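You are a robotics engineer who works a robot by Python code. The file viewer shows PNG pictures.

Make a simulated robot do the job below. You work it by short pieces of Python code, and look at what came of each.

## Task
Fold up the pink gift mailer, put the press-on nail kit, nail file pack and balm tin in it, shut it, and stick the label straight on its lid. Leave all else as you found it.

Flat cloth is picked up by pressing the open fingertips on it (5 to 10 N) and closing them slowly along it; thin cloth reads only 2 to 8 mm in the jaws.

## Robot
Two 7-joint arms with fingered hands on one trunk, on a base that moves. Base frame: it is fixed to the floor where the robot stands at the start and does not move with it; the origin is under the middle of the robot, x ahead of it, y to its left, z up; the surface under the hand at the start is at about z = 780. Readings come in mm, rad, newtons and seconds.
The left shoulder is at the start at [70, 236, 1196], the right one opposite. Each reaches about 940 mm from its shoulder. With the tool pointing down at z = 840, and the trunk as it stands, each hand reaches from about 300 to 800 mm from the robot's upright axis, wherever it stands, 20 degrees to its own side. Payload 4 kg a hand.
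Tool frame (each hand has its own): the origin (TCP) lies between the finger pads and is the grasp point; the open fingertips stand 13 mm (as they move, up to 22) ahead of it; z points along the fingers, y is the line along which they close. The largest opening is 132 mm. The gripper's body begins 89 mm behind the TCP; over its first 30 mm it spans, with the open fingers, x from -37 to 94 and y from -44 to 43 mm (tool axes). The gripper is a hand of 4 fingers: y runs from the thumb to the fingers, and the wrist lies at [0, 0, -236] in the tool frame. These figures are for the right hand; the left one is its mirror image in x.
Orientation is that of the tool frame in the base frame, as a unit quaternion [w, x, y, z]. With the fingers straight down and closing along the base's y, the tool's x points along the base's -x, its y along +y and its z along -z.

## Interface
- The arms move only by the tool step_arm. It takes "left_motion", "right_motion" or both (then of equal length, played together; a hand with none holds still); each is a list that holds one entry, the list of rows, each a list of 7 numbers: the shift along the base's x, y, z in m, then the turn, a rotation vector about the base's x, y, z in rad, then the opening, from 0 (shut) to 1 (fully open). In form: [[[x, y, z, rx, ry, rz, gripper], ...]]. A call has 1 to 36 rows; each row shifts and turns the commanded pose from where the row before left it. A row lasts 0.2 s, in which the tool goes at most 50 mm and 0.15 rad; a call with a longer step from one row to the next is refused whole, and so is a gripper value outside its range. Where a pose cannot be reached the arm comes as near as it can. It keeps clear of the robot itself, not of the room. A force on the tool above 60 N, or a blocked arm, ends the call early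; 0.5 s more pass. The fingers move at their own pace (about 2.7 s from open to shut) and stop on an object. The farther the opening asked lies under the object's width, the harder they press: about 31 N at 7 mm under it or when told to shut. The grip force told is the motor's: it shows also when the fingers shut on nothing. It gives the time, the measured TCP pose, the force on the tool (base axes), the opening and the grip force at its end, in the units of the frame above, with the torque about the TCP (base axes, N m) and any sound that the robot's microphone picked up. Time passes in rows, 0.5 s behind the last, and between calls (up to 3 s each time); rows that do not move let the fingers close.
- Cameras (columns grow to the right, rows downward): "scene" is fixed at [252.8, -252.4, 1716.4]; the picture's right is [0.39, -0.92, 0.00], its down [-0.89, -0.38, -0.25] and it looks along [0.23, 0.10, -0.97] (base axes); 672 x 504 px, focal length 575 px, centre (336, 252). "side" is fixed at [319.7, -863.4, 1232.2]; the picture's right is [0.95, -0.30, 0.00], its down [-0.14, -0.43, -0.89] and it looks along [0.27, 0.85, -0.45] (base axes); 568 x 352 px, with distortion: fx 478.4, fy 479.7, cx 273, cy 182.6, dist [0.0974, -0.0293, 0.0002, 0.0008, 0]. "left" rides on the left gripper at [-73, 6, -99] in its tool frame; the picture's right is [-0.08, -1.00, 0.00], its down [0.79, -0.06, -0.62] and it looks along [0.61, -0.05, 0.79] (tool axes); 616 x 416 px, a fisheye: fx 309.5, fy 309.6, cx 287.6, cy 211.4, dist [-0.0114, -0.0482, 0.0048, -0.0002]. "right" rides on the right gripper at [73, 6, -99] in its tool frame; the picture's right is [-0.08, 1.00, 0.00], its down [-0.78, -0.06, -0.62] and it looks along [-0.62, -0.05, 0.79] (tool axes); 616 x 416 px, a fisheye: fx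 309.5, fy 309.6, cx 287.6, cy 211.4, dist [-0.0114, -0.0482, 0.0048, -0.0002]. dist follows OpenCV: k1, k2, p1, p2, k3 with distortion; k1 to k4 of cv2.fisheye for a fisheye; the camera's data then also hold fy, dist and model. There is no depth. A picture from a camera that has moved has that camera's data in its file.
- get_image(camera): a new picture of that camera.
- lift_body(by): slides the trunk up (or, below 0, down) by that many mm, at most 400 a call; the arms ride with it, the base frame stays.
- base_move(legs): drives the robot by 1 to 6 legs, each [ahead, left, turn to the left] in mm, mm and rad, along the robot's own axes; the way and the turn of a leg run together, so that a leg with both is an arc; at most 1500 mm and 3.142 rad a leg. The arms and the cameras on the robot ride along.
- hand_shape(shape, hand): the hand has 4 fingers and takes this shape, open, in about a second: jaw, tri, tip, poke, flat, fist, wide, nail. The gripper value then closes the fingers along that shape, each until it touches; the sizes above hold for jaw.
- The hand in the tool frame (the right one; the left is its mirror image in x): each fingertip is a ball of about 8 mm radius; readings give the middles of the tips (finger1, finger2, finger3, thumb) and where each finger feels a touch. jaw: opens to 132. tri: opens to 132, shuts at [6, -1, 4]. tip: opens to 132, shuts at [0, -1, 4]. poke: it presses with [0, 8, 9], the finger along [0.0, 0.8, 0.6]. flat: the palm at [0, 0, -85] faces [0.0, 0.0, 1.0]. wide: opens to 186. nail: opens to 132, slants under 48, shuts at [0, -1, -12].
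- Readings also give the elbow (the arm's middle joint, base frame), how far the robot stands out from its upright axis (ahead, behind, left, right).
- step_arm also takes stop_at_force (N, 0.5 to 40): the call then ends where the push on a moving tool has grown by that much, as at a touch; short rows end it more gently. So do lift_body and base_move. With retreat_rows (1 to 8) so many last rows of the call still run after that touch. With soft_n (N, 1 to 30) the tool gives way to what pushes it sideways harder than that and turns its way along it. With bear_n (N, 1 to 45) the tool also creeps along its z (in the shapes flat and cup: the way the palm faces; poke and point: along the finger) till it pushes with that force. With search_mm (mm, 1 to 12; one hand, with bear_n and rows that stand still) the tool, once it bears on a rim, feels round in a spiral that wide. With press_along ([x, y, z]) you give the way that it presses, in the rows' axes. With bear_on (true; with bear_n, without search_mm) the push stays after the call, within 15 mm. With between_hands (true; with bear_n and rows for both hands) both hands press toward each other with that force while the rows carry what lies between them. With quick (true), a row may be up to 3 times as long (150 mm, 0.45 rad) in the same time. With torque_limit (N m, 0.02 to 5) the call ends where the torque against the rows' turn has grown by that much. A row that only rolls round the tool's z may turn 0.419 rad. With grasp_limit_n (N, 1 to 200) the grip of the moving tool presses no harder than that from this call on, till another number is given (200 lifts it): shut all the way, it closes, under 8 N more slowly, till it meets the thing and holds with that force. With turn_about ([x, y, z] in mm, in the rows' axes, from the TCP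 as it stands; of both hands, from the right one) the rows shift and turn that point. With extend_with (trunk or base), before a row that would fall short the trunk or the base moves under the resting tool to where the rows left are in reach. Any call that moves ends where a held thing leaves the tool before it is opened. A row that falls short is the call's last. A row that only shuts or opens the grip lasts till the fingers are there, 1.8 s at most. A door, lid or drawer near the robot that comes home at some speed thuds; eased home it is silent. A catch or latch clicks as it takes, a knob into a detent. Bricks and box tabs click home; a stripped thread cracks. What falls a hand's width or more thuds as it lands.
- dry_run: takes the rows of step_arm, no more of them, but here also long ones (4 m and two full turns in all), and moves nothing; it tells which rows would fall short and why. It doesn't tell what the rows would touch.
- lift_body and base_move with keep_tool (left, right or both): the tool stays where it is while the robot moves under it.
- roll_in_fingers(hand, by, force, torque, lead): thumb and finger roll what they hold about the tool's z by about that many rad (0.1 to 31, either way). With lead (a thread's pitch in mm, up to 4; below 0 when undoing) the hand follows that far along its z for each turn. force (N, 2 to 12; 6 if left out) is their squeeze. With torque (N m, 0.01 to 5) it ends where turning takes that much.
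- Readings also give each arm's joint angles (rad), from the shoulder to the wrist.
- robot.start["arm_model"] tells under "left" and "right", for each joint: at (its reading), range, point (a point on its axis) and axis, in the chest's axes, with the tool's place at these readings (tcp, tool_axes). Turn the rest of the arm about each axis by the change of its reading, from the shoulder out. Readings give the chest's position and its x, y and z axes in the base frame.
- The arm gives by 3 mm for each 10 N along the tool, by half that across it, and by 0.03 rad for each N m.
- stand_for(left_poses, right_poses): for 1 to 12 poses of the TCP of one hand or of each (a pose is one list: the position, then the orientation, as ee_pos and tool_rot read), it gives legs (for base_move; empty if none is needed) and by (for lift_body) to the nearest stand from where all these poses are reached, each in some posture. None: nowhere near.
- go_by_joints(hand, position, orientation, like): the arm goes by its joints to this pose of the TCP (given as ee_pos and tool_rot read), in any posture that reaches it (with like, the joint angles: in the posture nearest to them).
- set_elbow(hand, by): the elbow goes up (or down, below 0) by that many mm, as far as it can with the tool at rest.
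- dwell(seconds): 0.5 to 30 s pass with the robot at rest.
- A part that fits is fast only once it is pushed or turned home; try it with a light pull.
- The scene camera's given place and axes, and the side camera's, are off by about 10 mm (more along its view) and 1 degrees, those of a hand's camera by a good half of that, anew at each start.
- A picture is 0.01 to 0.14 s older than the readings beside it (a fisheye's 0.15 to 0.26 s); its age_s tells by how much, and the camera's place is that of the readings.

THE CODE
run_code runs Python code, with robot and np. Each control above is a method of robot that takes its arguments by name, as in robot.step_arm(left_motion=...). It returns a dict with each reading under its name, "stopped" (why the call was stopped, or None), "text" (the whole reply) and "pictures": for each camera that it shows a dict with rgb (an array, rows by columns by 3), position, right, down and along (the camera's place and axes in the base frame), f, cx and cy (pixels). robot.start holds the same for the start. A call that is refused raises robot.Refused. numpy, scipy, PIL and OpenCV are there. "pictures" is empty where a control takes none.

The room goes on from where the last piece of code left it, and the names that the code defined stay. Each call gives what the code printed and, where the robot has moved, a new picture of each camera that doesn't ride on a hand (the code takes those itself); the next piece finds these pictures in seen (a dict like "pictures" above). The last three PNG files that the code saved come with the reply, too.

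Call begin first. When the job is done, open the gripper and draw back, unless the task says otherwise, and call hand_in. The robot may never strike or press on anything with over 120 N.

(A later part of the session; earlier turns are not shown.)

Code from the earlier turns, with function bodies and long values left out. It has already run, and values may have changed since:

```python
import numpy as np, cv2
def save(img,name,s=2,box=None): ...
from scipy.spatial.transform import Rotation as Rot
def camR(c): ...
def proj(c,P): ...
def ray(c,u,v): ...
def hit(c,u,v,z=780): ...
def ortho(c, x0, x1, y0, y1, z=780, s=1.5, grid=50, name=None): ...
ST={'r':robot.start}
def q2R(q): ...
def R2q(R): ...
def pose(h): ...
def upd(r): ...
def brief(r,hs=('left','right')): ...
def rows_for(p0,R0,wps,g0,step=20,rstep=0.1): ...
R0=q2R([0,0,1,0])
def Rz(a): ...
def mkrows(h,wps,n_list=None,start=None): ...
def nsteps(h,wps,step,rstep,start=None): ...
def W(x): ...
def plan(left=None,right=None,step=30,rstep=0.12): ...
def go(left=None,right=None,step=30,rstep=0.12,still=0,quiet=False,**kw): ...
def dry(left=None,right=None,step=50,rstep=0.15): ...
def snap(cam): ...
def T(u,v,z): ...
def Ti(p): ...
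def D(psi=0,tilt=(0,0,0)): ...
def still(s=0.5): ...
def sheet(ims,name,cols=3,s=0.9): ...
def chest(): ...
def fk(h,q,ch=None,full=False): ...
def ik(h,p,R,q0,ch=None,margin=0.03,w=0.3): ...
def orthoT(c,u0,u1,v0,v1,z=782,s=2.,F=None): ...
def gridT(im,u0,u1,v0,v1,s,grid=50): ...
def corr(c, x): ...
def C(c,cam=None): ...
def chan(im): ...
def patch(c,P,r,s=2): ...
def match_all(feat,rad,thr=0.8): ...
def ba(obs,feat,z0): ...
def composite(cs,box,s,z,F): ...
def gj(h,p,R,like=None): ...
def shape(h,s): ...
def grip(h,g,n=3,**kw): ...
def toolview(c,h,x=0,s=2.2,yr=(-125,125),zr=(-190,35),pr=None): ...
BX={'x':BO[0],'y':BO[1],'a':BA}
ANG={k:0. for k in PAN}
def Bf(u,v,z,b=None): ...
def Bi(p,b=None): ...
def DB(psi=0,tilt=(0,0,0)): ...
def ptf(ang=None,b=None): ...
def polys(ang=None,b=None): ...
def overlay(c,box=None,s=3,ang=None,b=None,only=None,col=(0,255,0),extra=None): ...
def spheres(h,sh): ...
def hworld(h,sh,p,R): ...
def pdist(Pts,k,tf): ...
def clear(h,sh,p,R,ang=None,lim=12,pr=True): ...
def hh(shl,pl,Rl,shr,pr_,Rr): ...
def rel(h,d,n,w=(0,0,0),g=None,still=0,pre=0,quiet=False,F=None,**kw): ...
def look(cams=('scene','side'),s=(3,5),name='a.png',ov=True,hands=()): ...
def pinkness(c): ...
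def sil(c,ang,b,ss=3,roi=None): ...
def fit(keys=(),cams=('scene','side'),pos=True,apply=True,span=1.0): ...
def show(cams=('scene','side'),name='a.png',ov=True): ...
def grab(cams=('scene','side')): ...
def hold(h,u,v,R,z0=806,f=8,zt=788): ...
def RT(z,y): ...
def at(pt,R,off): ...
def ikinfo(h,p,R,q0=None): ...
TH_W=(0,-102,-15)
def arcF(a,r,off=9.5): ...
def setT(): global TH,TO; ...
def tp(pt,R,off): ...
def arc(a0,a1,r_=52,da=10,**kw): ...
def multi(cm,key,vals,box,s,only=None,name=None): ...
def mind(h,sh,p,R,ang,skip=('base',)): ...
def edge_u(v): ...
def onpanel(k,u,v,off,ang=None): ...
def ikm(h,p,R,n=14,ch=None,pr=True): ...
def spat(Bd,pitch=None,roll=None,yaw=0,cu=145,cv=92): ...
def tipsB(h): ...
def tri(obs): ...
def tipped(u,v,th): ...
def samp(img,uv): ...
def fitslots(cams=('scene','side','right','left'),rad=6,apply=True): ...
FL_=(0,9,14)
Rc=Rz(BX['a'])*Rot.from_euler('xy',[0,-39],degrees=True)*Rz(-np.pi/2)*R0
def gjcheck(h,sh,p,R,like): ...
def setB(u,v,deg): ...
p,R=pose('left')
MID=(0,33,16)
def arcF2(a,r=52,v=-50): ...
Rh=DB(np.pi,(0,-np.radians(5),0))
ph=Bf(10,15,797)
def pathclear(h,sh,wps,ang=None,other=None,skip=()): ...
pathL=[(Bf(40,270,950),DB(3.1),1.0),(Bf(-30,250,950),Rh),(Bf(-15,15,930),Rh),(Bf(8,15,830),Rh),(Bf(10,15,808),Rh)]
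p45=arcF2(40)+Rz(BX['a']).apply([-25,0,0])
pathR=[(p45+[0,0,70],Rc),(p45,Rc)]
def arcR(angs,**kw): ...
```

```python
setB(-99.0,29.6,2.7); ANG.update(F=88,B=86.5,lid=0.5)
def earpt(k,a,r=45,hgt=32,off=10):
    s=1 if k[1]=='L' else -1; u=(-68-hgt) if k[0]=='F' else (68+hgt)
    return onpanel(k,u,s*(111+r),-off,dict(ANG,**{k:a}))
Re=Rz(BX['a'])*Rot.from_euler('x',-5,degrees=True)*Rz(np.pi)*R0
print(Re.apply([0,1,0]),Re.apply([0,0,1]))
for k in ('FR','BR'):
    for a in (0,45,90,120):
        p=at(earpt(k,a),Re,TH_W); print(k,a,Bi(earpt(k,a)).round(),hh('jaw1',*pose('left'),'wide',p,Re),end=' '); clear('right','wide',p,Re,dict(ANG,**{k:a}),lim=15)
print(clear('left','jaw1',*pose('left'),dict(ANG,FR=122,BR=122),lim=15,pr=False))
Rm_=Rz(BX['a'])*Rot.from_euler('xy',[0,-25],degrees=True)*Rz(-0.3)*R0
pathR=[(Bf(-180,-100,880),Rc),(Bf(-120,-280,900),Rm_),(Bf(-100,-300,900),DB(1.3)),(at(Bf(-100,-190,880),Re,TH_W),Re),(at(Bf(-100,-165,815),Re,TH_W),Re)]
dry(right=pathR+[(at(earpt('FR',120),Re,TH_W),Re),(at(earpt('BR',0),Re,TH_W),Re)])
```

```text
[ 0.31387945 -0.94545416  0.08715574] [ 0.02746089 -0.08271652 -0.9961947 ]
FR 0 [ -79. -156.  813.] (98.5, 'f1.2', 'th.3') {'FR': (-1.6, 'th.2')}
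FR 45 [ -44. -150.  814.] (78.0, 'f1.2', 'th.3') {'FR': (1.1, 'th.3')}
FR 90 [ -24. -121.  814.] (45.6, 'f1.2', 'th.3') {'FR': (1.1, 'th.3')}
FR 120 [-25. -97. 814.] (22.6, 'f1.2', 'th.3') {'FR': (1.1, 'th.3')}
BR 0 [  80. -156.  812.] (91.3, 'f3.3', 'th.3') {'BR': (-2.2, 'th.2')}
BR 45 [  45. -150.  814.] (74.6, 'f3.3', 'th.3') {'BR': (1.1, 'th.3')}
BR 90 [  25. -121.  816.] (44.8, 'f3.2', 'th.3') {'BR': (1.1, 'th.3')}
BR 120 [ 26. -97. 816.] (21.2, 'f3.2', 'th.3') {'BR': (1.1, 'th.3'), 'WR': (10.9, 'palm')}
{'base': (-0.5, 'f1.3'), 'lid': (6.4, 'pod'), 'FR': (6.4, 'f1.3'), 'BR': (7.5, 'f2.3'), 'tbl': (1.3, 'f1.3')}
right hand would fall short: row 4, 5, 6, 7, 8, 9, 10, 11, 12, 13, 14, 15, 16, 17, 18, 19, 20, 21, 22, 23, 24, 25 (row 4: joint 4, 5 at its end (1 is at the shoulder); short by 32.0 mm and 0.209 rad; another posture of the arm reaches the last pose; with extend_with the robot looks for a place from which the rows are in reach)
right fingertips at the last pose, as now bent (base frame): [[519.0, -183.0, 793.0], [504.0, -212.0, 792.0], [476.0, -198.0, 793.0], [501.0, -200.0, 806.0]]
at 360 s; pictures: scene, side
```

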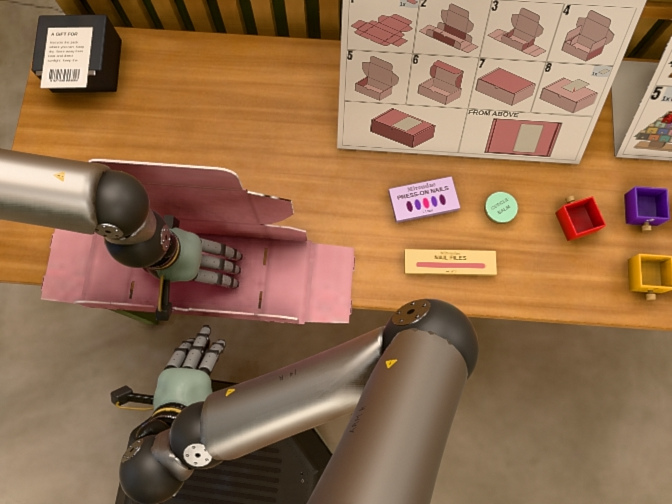

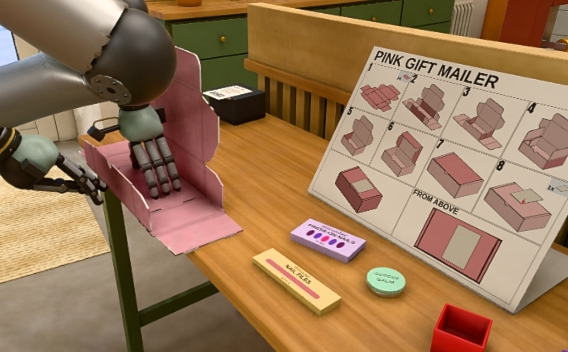

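```python
print(ST['r']['right_joint angles'])
pathR=[(Bf(-135,-200,830),Rc),(Bf(-120,-290,850),Rc),(Bf(-20,-330,890),Rc),(Bf(-10,-330,900),Rm_),(Bf(-30,-330,900),DB(1.3)),(at(Bf(-100,-215,880),Re,TH_W),Re)]
pathclear('right','flat',pathR,other='jaw1',skip=('tbl',))
dry(right=pathR+[(at(Bf(-100,-165,815),Re,TH_W),Re),(at(earpt('FR',120),Re,TH_W),Re),(at(earpt('BR',0),Re,TH_W),Re)])
```

```text
[0.946, 0.37, -2.199, 2.164, -0.18, -1.674, 2.274]
[((18.2, 'F', 'f2.3'), 46.1), ((30.0, 'FR', 'f2.3'), 140.6), ((67.5, 'IR', 'f1.3'), 211.6), ((102.8, 'IR', 'f1.3'), 222.3), ((103.1, 'IR', 'f2.3'), 232.7), ((100.2, 'IR', 'f1.3'), 232.3)]
right hand would fall short: row 2, 3, 4, 5, 6, 7, 8, 9, 10, 11, 12, 13, 14, 15, 16, 17, 18, 19, 20, 21, 22, 23, 24, 25, 26, 27 (row 2: joint 3, 7 at its end (1 is at the shoulder); short by 29.0 mm and 0.0 rad; another posture of the arm reaches the last pose; with extend_with the robot looks for a place from which the rows are in reach)
right fingertips at the last pose, as now bent (base frame): [[519.0, -182.0, 793.0], [504.0, -211.0, 792.0], [475.0, -198.0, 793.0], [500.0, -200.0, 806.0]]
at 360 s; pictures: scene, side
```

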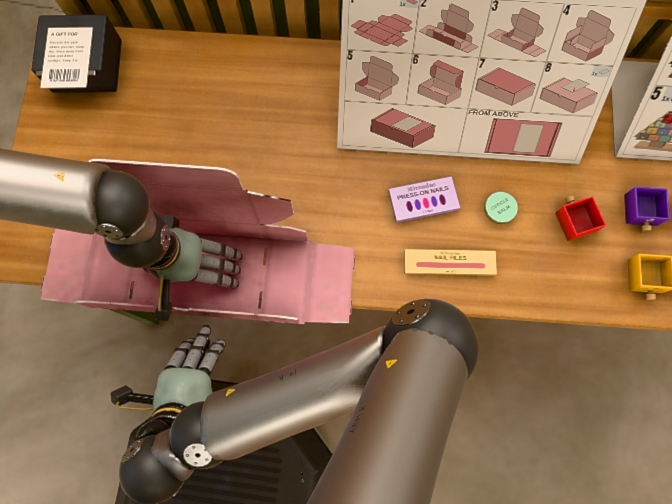

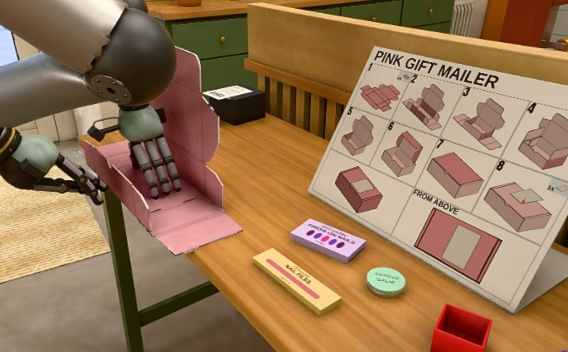

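```python
Rm2=Rz(BX['a'])*Rot.from_euler('xy',[5,-25],degrees=True)*Rz(0.0)*R0
pathR=[(Bf(-150,-100,835),Rm2),(Bf(-140,-220,860),DB(0.8,(0,-0.15,0))),(Bf(-100,-300,890),DB(1.7)),(at(Bf(-100,-215,880),Re,TH_W),Re)]
pathclear('right','flat',pathR,other='jaw1',skip=('tbl',))
r=dry(right=pathR+[(at(Bf(-100,-165,815),Re,TH_W),Re),(at(earpt('FR',120),Re,TH_W),Re),(at(earpt('BR',0),Re,TH_W),Re)])
```

```text
[((18.2, 'F', 'f2.3'), 46.1), ((44.7, 'F', 'f3.3'), 83.9), ((55.8, 'FR', 'f3.3'), 165.6), ((100.2, 'IR', 'f1.3'), 221.6)]
right hand would fall short: row 11, 15, 16, 17, 18, 19, 20, 21, 22, 23, 24, 25, 26, 27, 28, 29, 30 (row 11: the arm would meet the robot's body; short by 30.0 mm and 0.209 rad; another posture of the arm reaches the last pose; with extend_with the robot looks for a place from which the rows are in reach)
right fingertips at the last pose, as now bent (base frame): [[519.0, -182.0, 793.0], [504.0, -211.0, 792.0], [475.0, -197.0, 793.0], [500.0, -200.0, 806.0]]
at 360 s; pictures: scene, side
```

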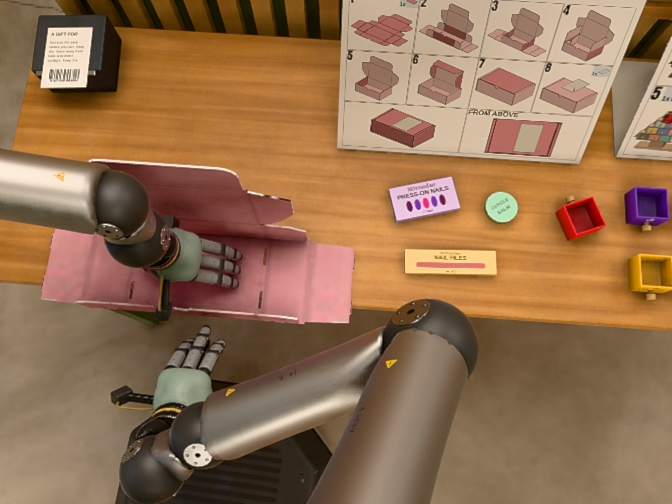

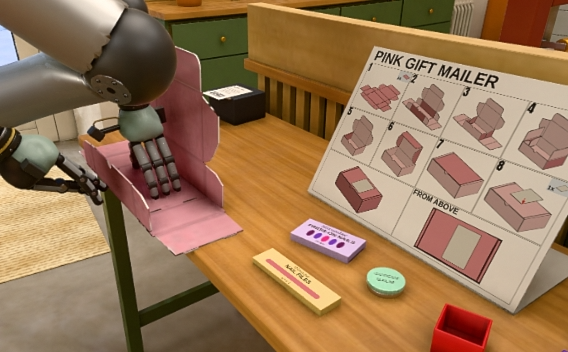

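```python
path=[(Bf(-150,-100,835),Rm2),(Bf(-130,-170,880),Rz(BX['a'])*Rot.from_euler('xy',[10,-20],degrees=True)*Rz(0.4)*R0)]
r=dry(right=path)
if 'every row' in r['text']:
    r=go(right=path)
    q1=gjcheck('right','flat',Bf(-50,-320,930),DB(1.7),[1.8,0.95,-2.1,2.15,-1.15,0,-0.6])
```

```text
every row is in reach
right fingertips at the last pose, as now bent (base frame): [[249.0, -167.0, 859.0], [250.0, -135.0, 865.0], [280.0, -137.0, 876.0], [253.0, -147.0, 879.0]]
t=364.2 stop=None
 right p=[267.0, -163.0, 879.3] F=[-0.3, 0.0, -0.3] T=[-0.01, 0.01, 0.05] w=126.0 g=0.0
  | left_still pressing with: 22
  | left_touch: [[-27.4, 79.3, 10.8], -, -, [-2.2, -77.2, 12.0]]
[ 0.216  0.962 -0.78   2.496 -1.353 -0.963  0.48 ] [ 1.8   1.08 -2.15  2.14 -1.2  -0.1  -0.75] 0.0
[-133. -169.  881.] 43; [-126. -162.  879.] 39; [-120. -161.  877.] 35; [-113. -167.  876.] 32; [-105. -179.  877.] 29; [ -97. -195.  879.] 30; [ -87. -216.  884.] 38; [ -77. -240.  891.] 54; [ -68. -266.  901.] 79; [ -58. -293.  914.] 108; [ -50. -320.  930.] 133;
at 364 s; pictures: scene, side
```

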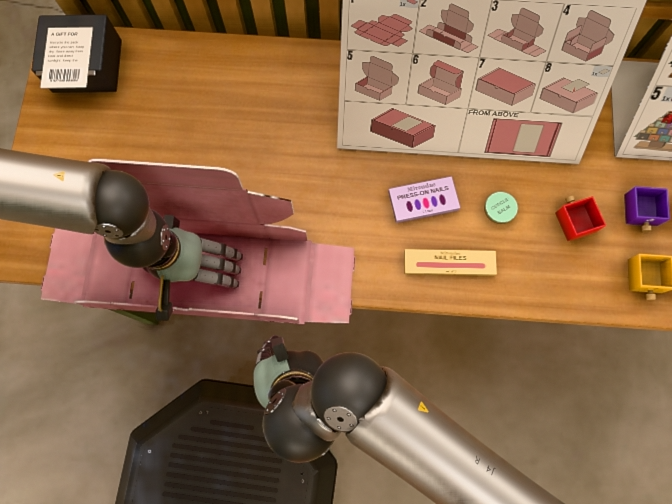

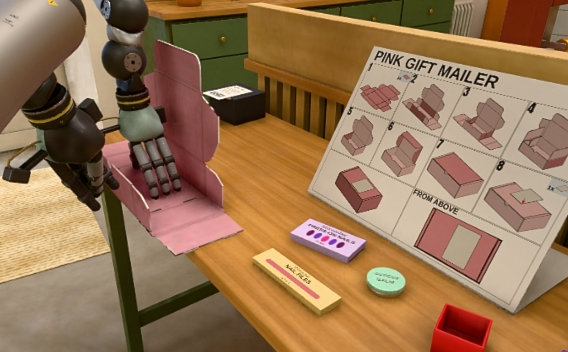

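```python
gj('right',Bf(-50,-320,930),DB(1.7),q1)
shape('right','wide')
pathR=[(at(Bf(-100,-215,880),Re,TH_W),Re),(at(Bf(-100,-160,815),Re,TH_W),Re)]
pathclear('right','wide',pathR,other='jaw1')
r=dry(right=pathR+[(at(earpt('FR',120),Re,TH_W),Re),(at(earpt('BR',0),Re,TH_W),Re)])
if 'every row' in r['text']:
    r=go(right=pathR); print(tipsB('right'))
    grab(('scene','side','left','right')); fitslots(apply=False); show(('scene','side','left','right'))
```

```text
t=368.2 stop=None
 right p=[390.0, -281.0, 929.9] F=[-0.6, 0.0, 0.7] T=[0.01, 0.02, -0.01] w=126.0 g=0.1
  | left_still pressing with: 22
  | left_touch: [[-27.3, 77.8, 10.8], -, -, [-1.3, -74.6, 11.5]]
[1.754, 1.105, -2.07, 2.154, -1.241, -0.11, -0.745]
right wide [[22.9, 102.3, -11.6], [0.3, 101.7, -11.4], [-22.7, 102.3, -13.0], [-0.4, -103.5, -16.3]] 185.0
[((60.6, 'FR', 'th.3'), 166.5), ((19.7, 'FR', 'th.2'), 113.2)]
every row is in reach
right fingertips at the last pose, as now bent (base frame): [[548.0, -268.0, 827.0], [526.0, -276.0, 826.0], [504.0, -283.0, 828.0], [461.0, -82.0, 813.0]]
t=373.9 stop=None
 right p=[325.3, -241.3, 809.0] F=[0.1, -0.4, 0.0] T=[0.02, -0.01, -0.02] w=185.1 g=0.0
  | left_still pressing with: 22
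  | left_touch: [[-27.5, 79.0, 11.3], -, -, [-0.4, -76.5, 10.6]]
[[ -76.5 -363.9  829.3]
 [ -99.1 -363.4  828.9]
 [-122.1 -363.9  830.4]
 [-100.  -158.5  816.5]]
slots d [ 0.6  0.5 -1.2] score 3.05 pose in B0 [-99.   29.6] 2.7
at 374 s; pictures: scene, side, a.png
```

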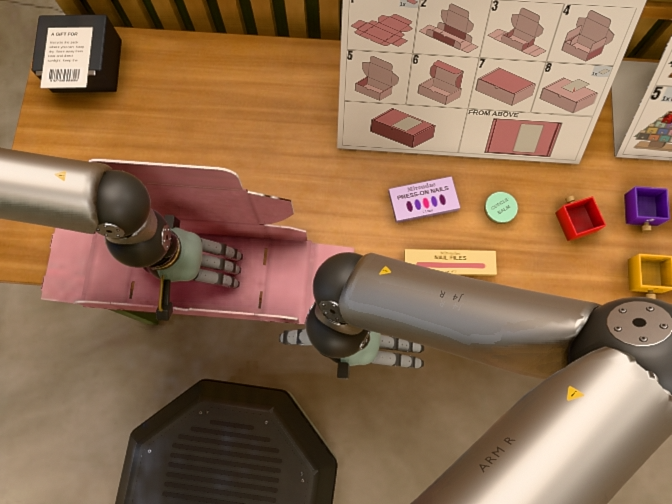

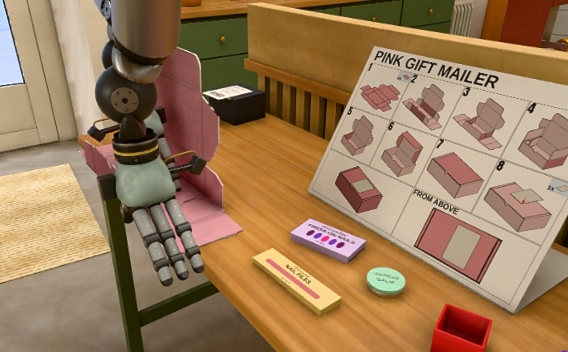

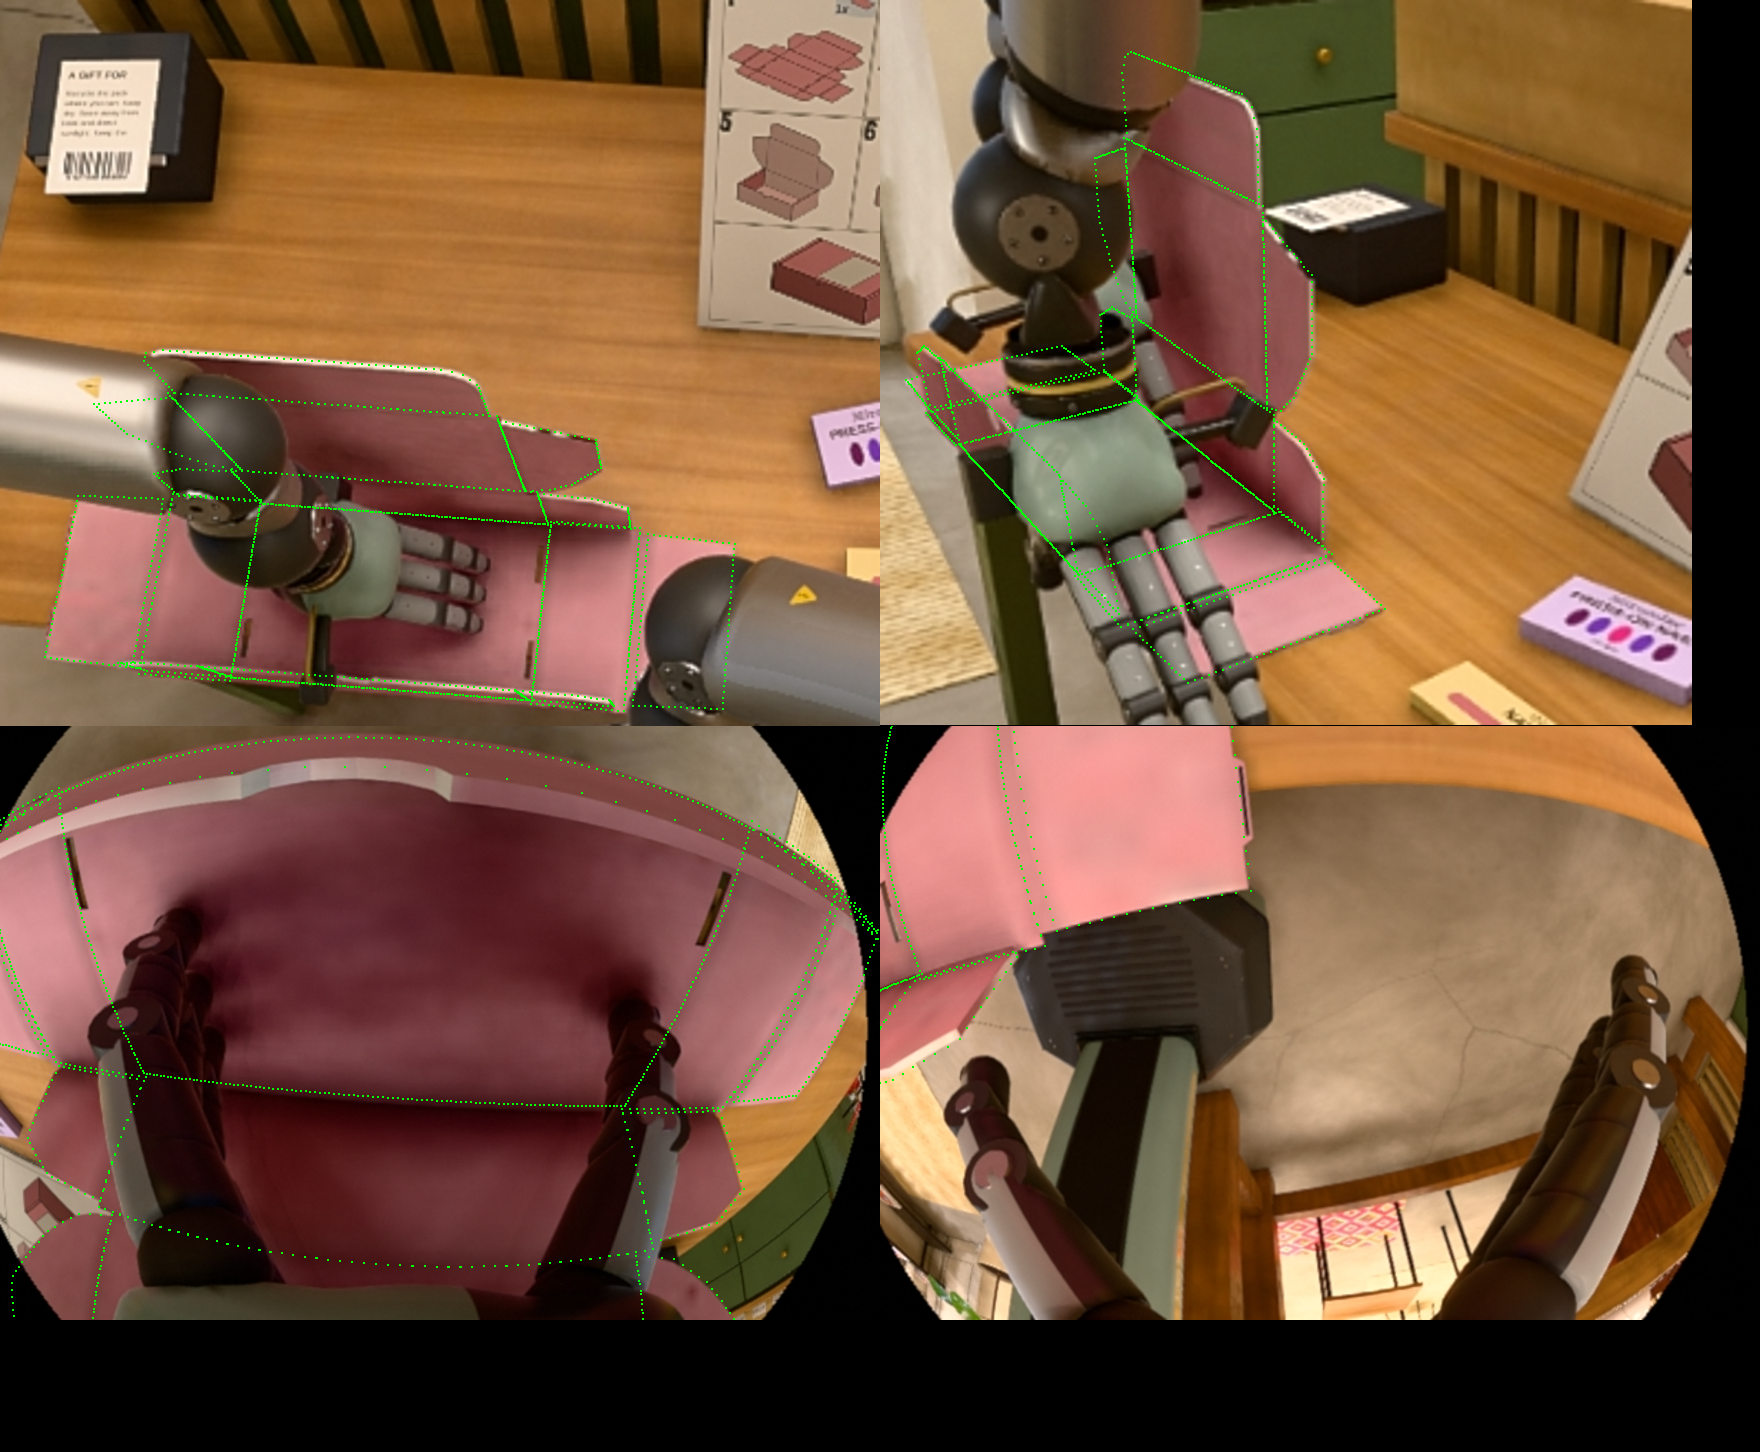

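```python
ANG['F']=89
def ear(h,k,R,angs,**kw): return go(**{h:[(at(earpt(k,a),R,TH_W),R) for a in angs]},**kw)
r=ear('right','FR',Re,[-5,15,30,45,60,75,90,102,114],step=5,stop_at_force=7,still=3)
still(4); ANG['FR']=114; grab(('scene','side','left','right')); show(('scene','side','left','right'),'a.png')
r=ear('right','FR',Re,[100,85,70,55],step=8,quiet=True)
go(right=(at(Bf(-20,-215,815),Re,TH_W),Re),quiet=True)
ANG['FR']=88; grab(('scene','side','left','right')); show(('scene','side','left','right'),'b.png')
```

```text
t=380.0 stop=None
 right p=[377.7, -162.0, 807.2] F=[1.2, -0.4, -0.6] T=[0.06, 0.01, 0.02] w=186.1 g=0.1
  | left_mean force: [-0.34, 2.03, 21.44]
  | left_still pressing with: 22
  | left_touch: [[-27.6, 78.8, 10.5], -, -, [-1.2, -77.0, 11.9]]
  | right_mean force: [0.44, -1.05, 0.1]
  | right_touch: [-, -, -, [-6.1, -112.5, -10.9]]
at 387 s; pictures: scene, side, a.png, b.png
```

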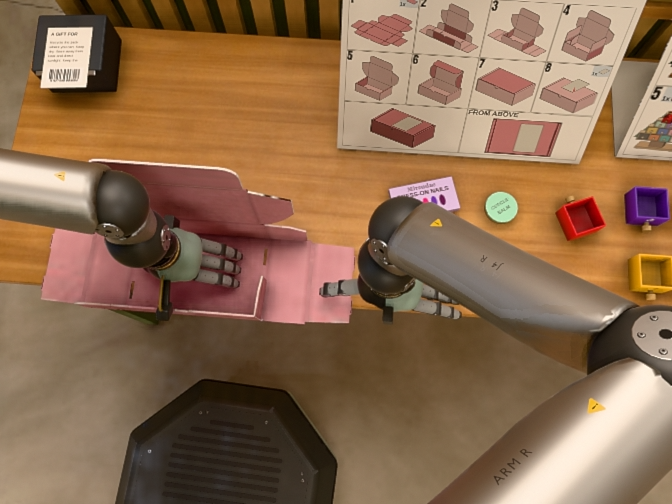

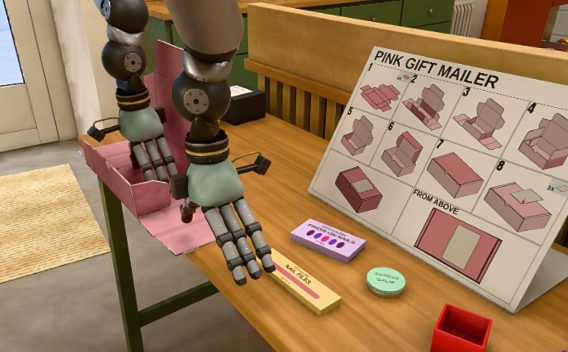

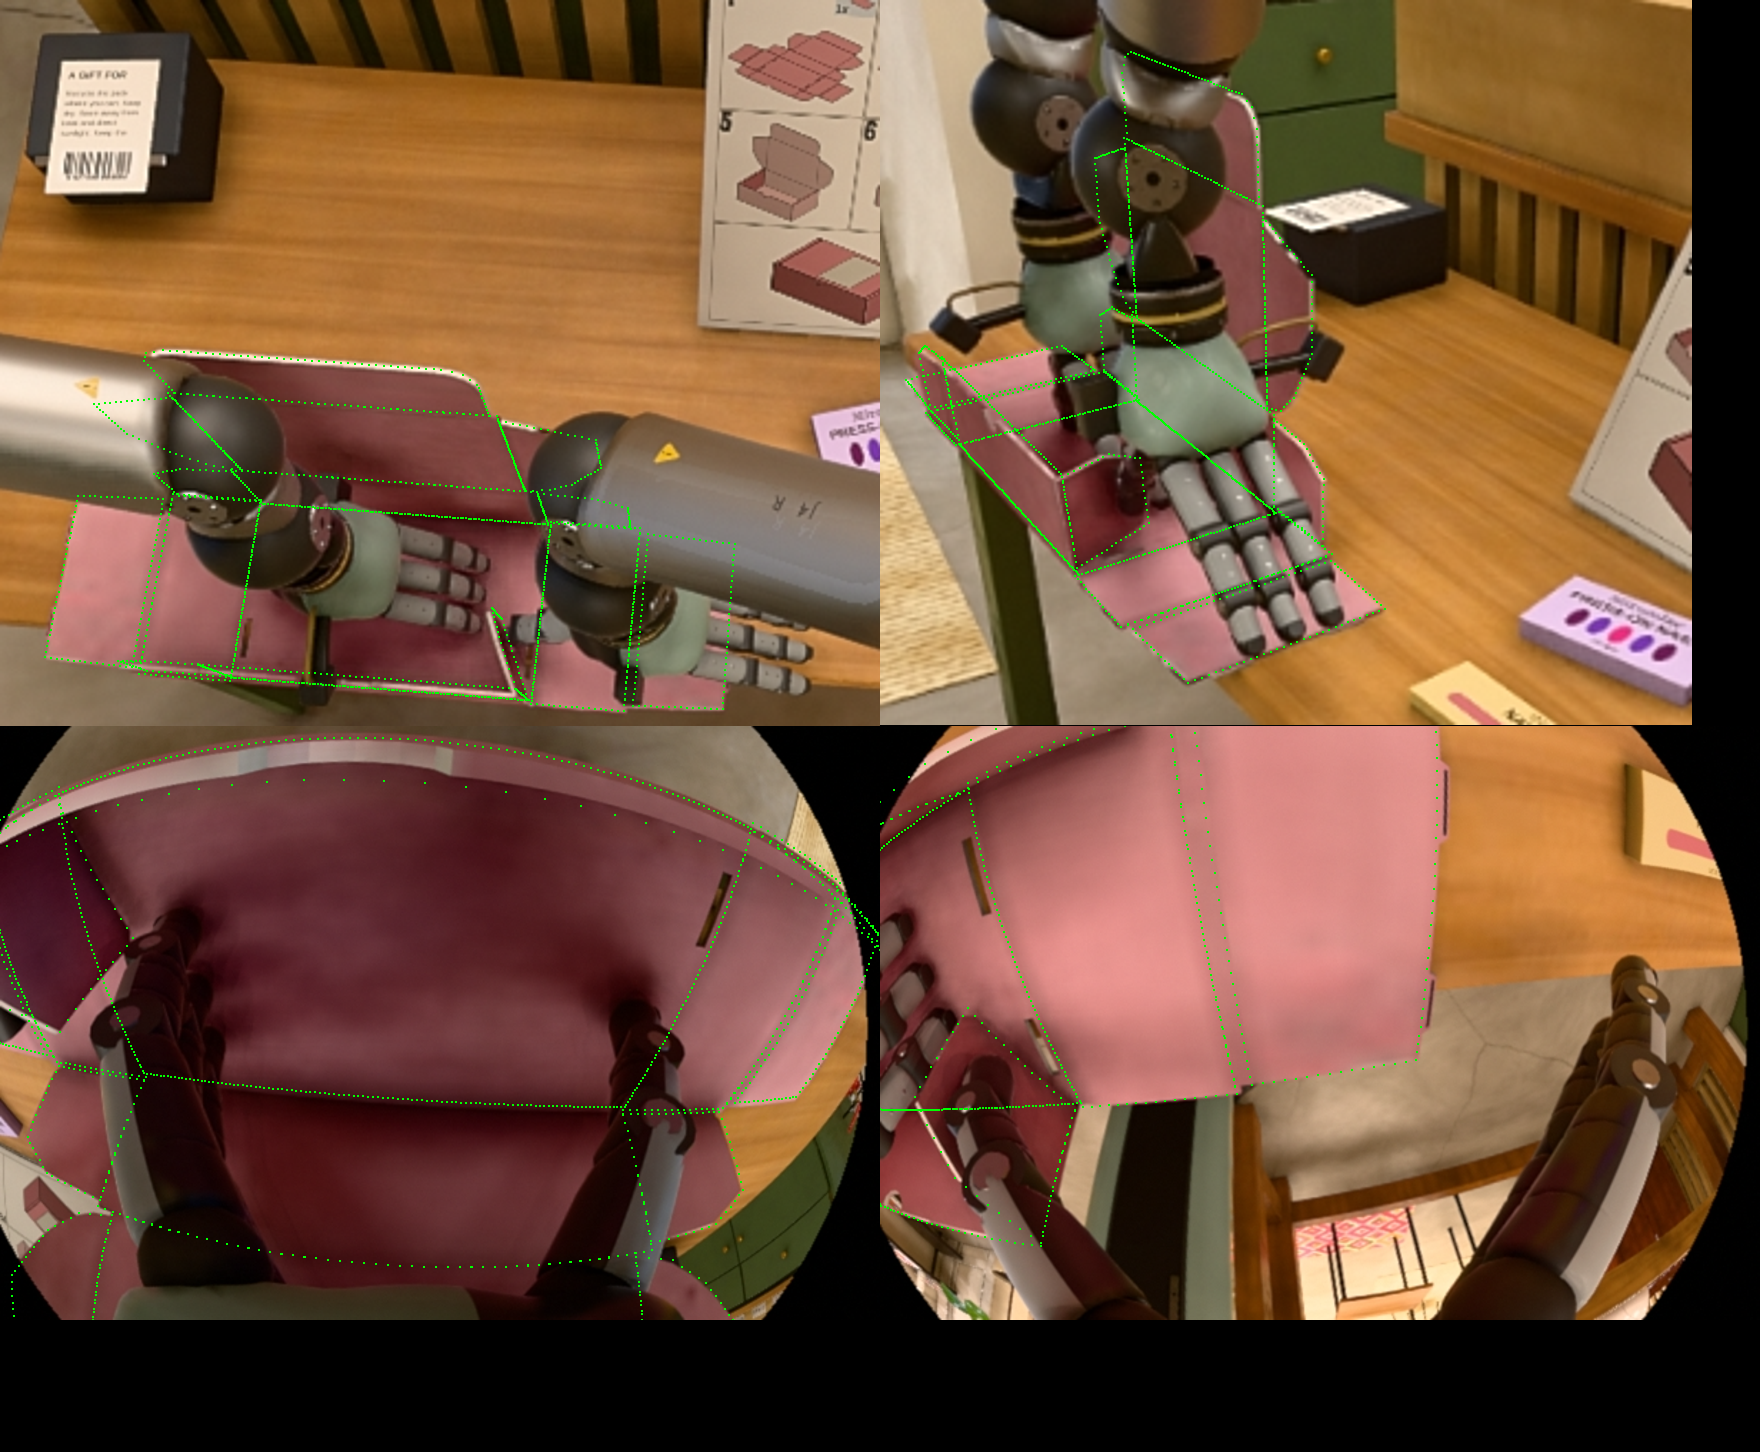

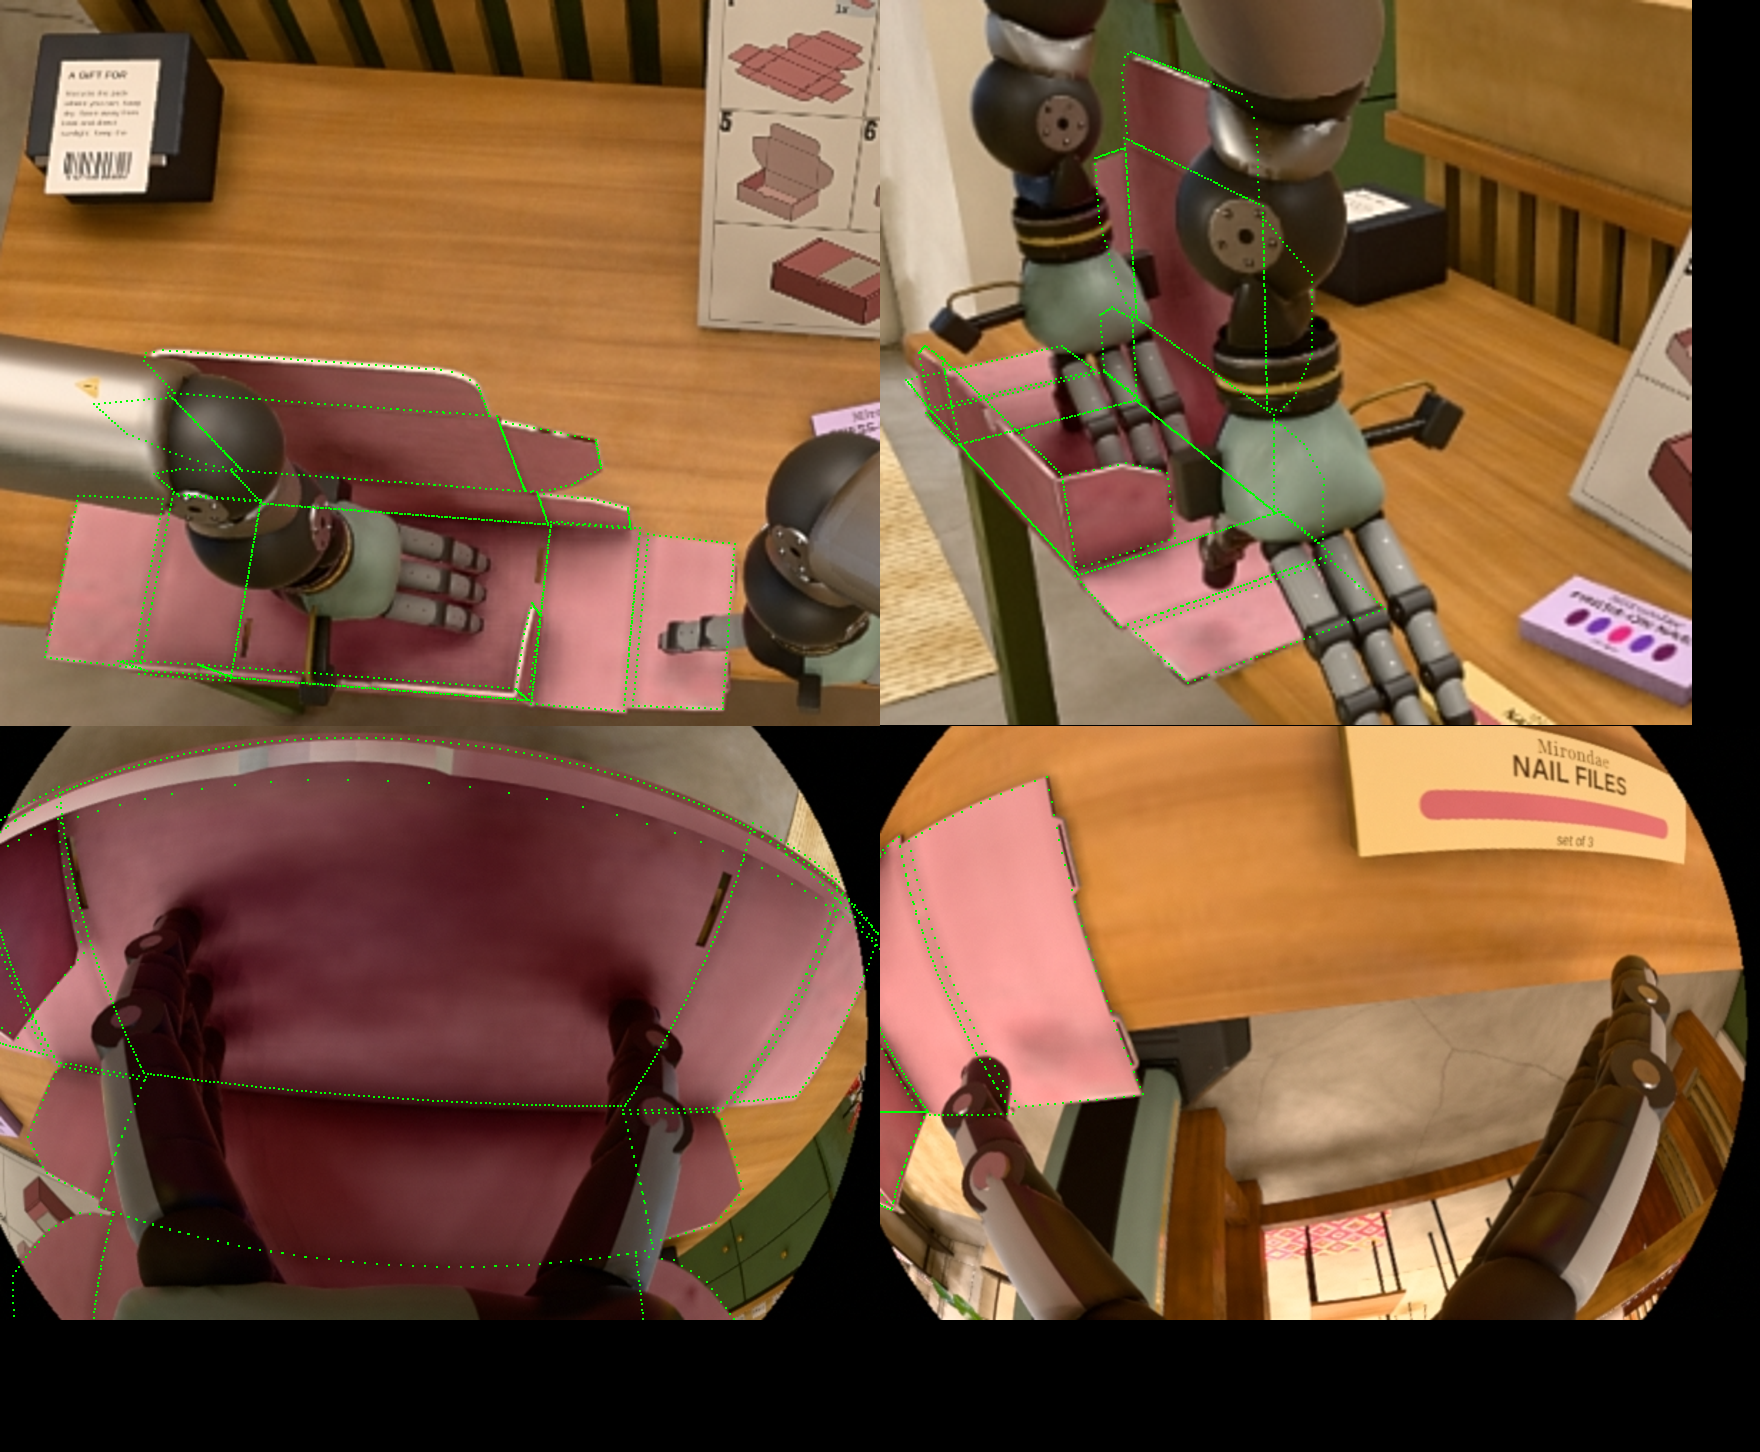

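```python
ANG['F']=87
pathR=[(at(Bf(100,-215,815),Re,TH_W),Re),(at(Bf(100,-160,815),Re,TH_W),Re)]
pathclear('right','wide',pathR,other='jaw1')
go(right=pathR,quiet=True)
r=ear('right','BR',Re,[-5,15,30,45,60,75,90,102,114],step=5,stop_at_force=7,still=3)
still(4); ANG['BR']=114; grab(('scene','side','left','right')); show(('scene','side','left','right'),'a.png')
r=ear('right','BR',Re,[100,85,70],step=8,quiet=True)
go(right=[(at(Bf(10,-215,820),Re,TH_W),Re),(at(Bf(-30,-230,900),Re,TH_W),Re)],quiet=True)
ANG['BR']=88; grab(('scene','side','left','right')); fit(['B','lid'],pos=False); show(('scene','side','left','right'),'b.png')
```

```text
[((25.1, 'IR', 'th.3'), 136.4), ((18.3, 'BR', 'th.2'), 103.7)]
t=393.1 stop=stopped in row 14 (right hand): the force on the tool changed by as much as was asked; the commanded pose now lies on the row's line, as far along as the tool got
 right p=[470.0, -187.3, 807.0] F=[2.9, -0.5, 0.0] T=[-0.04, -0.01, -0.29] w=186.1 g=0.2
  | left_still pressing with: 22
  | left_touch: [[-26.8, 78.8, 11.3], -, -, [-0.6, -76.8, 11.2]]
  | right_touch: [-, -, -, [-6.2, -111.1, -11.6]]
  | stopped in row 14 (right hand): the force on the tool changed by as much as was asked; the commanded pose now lies on the row's line, as far along as the tool got
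fit d [ 5.5 -1. ] {'B': np.float64(92.0), 'lid': np.float64(-0.5)} pose in B0 [-99.   29.6] 2.7
at 402 s; pictures: scene, side, a.png, b.png
```

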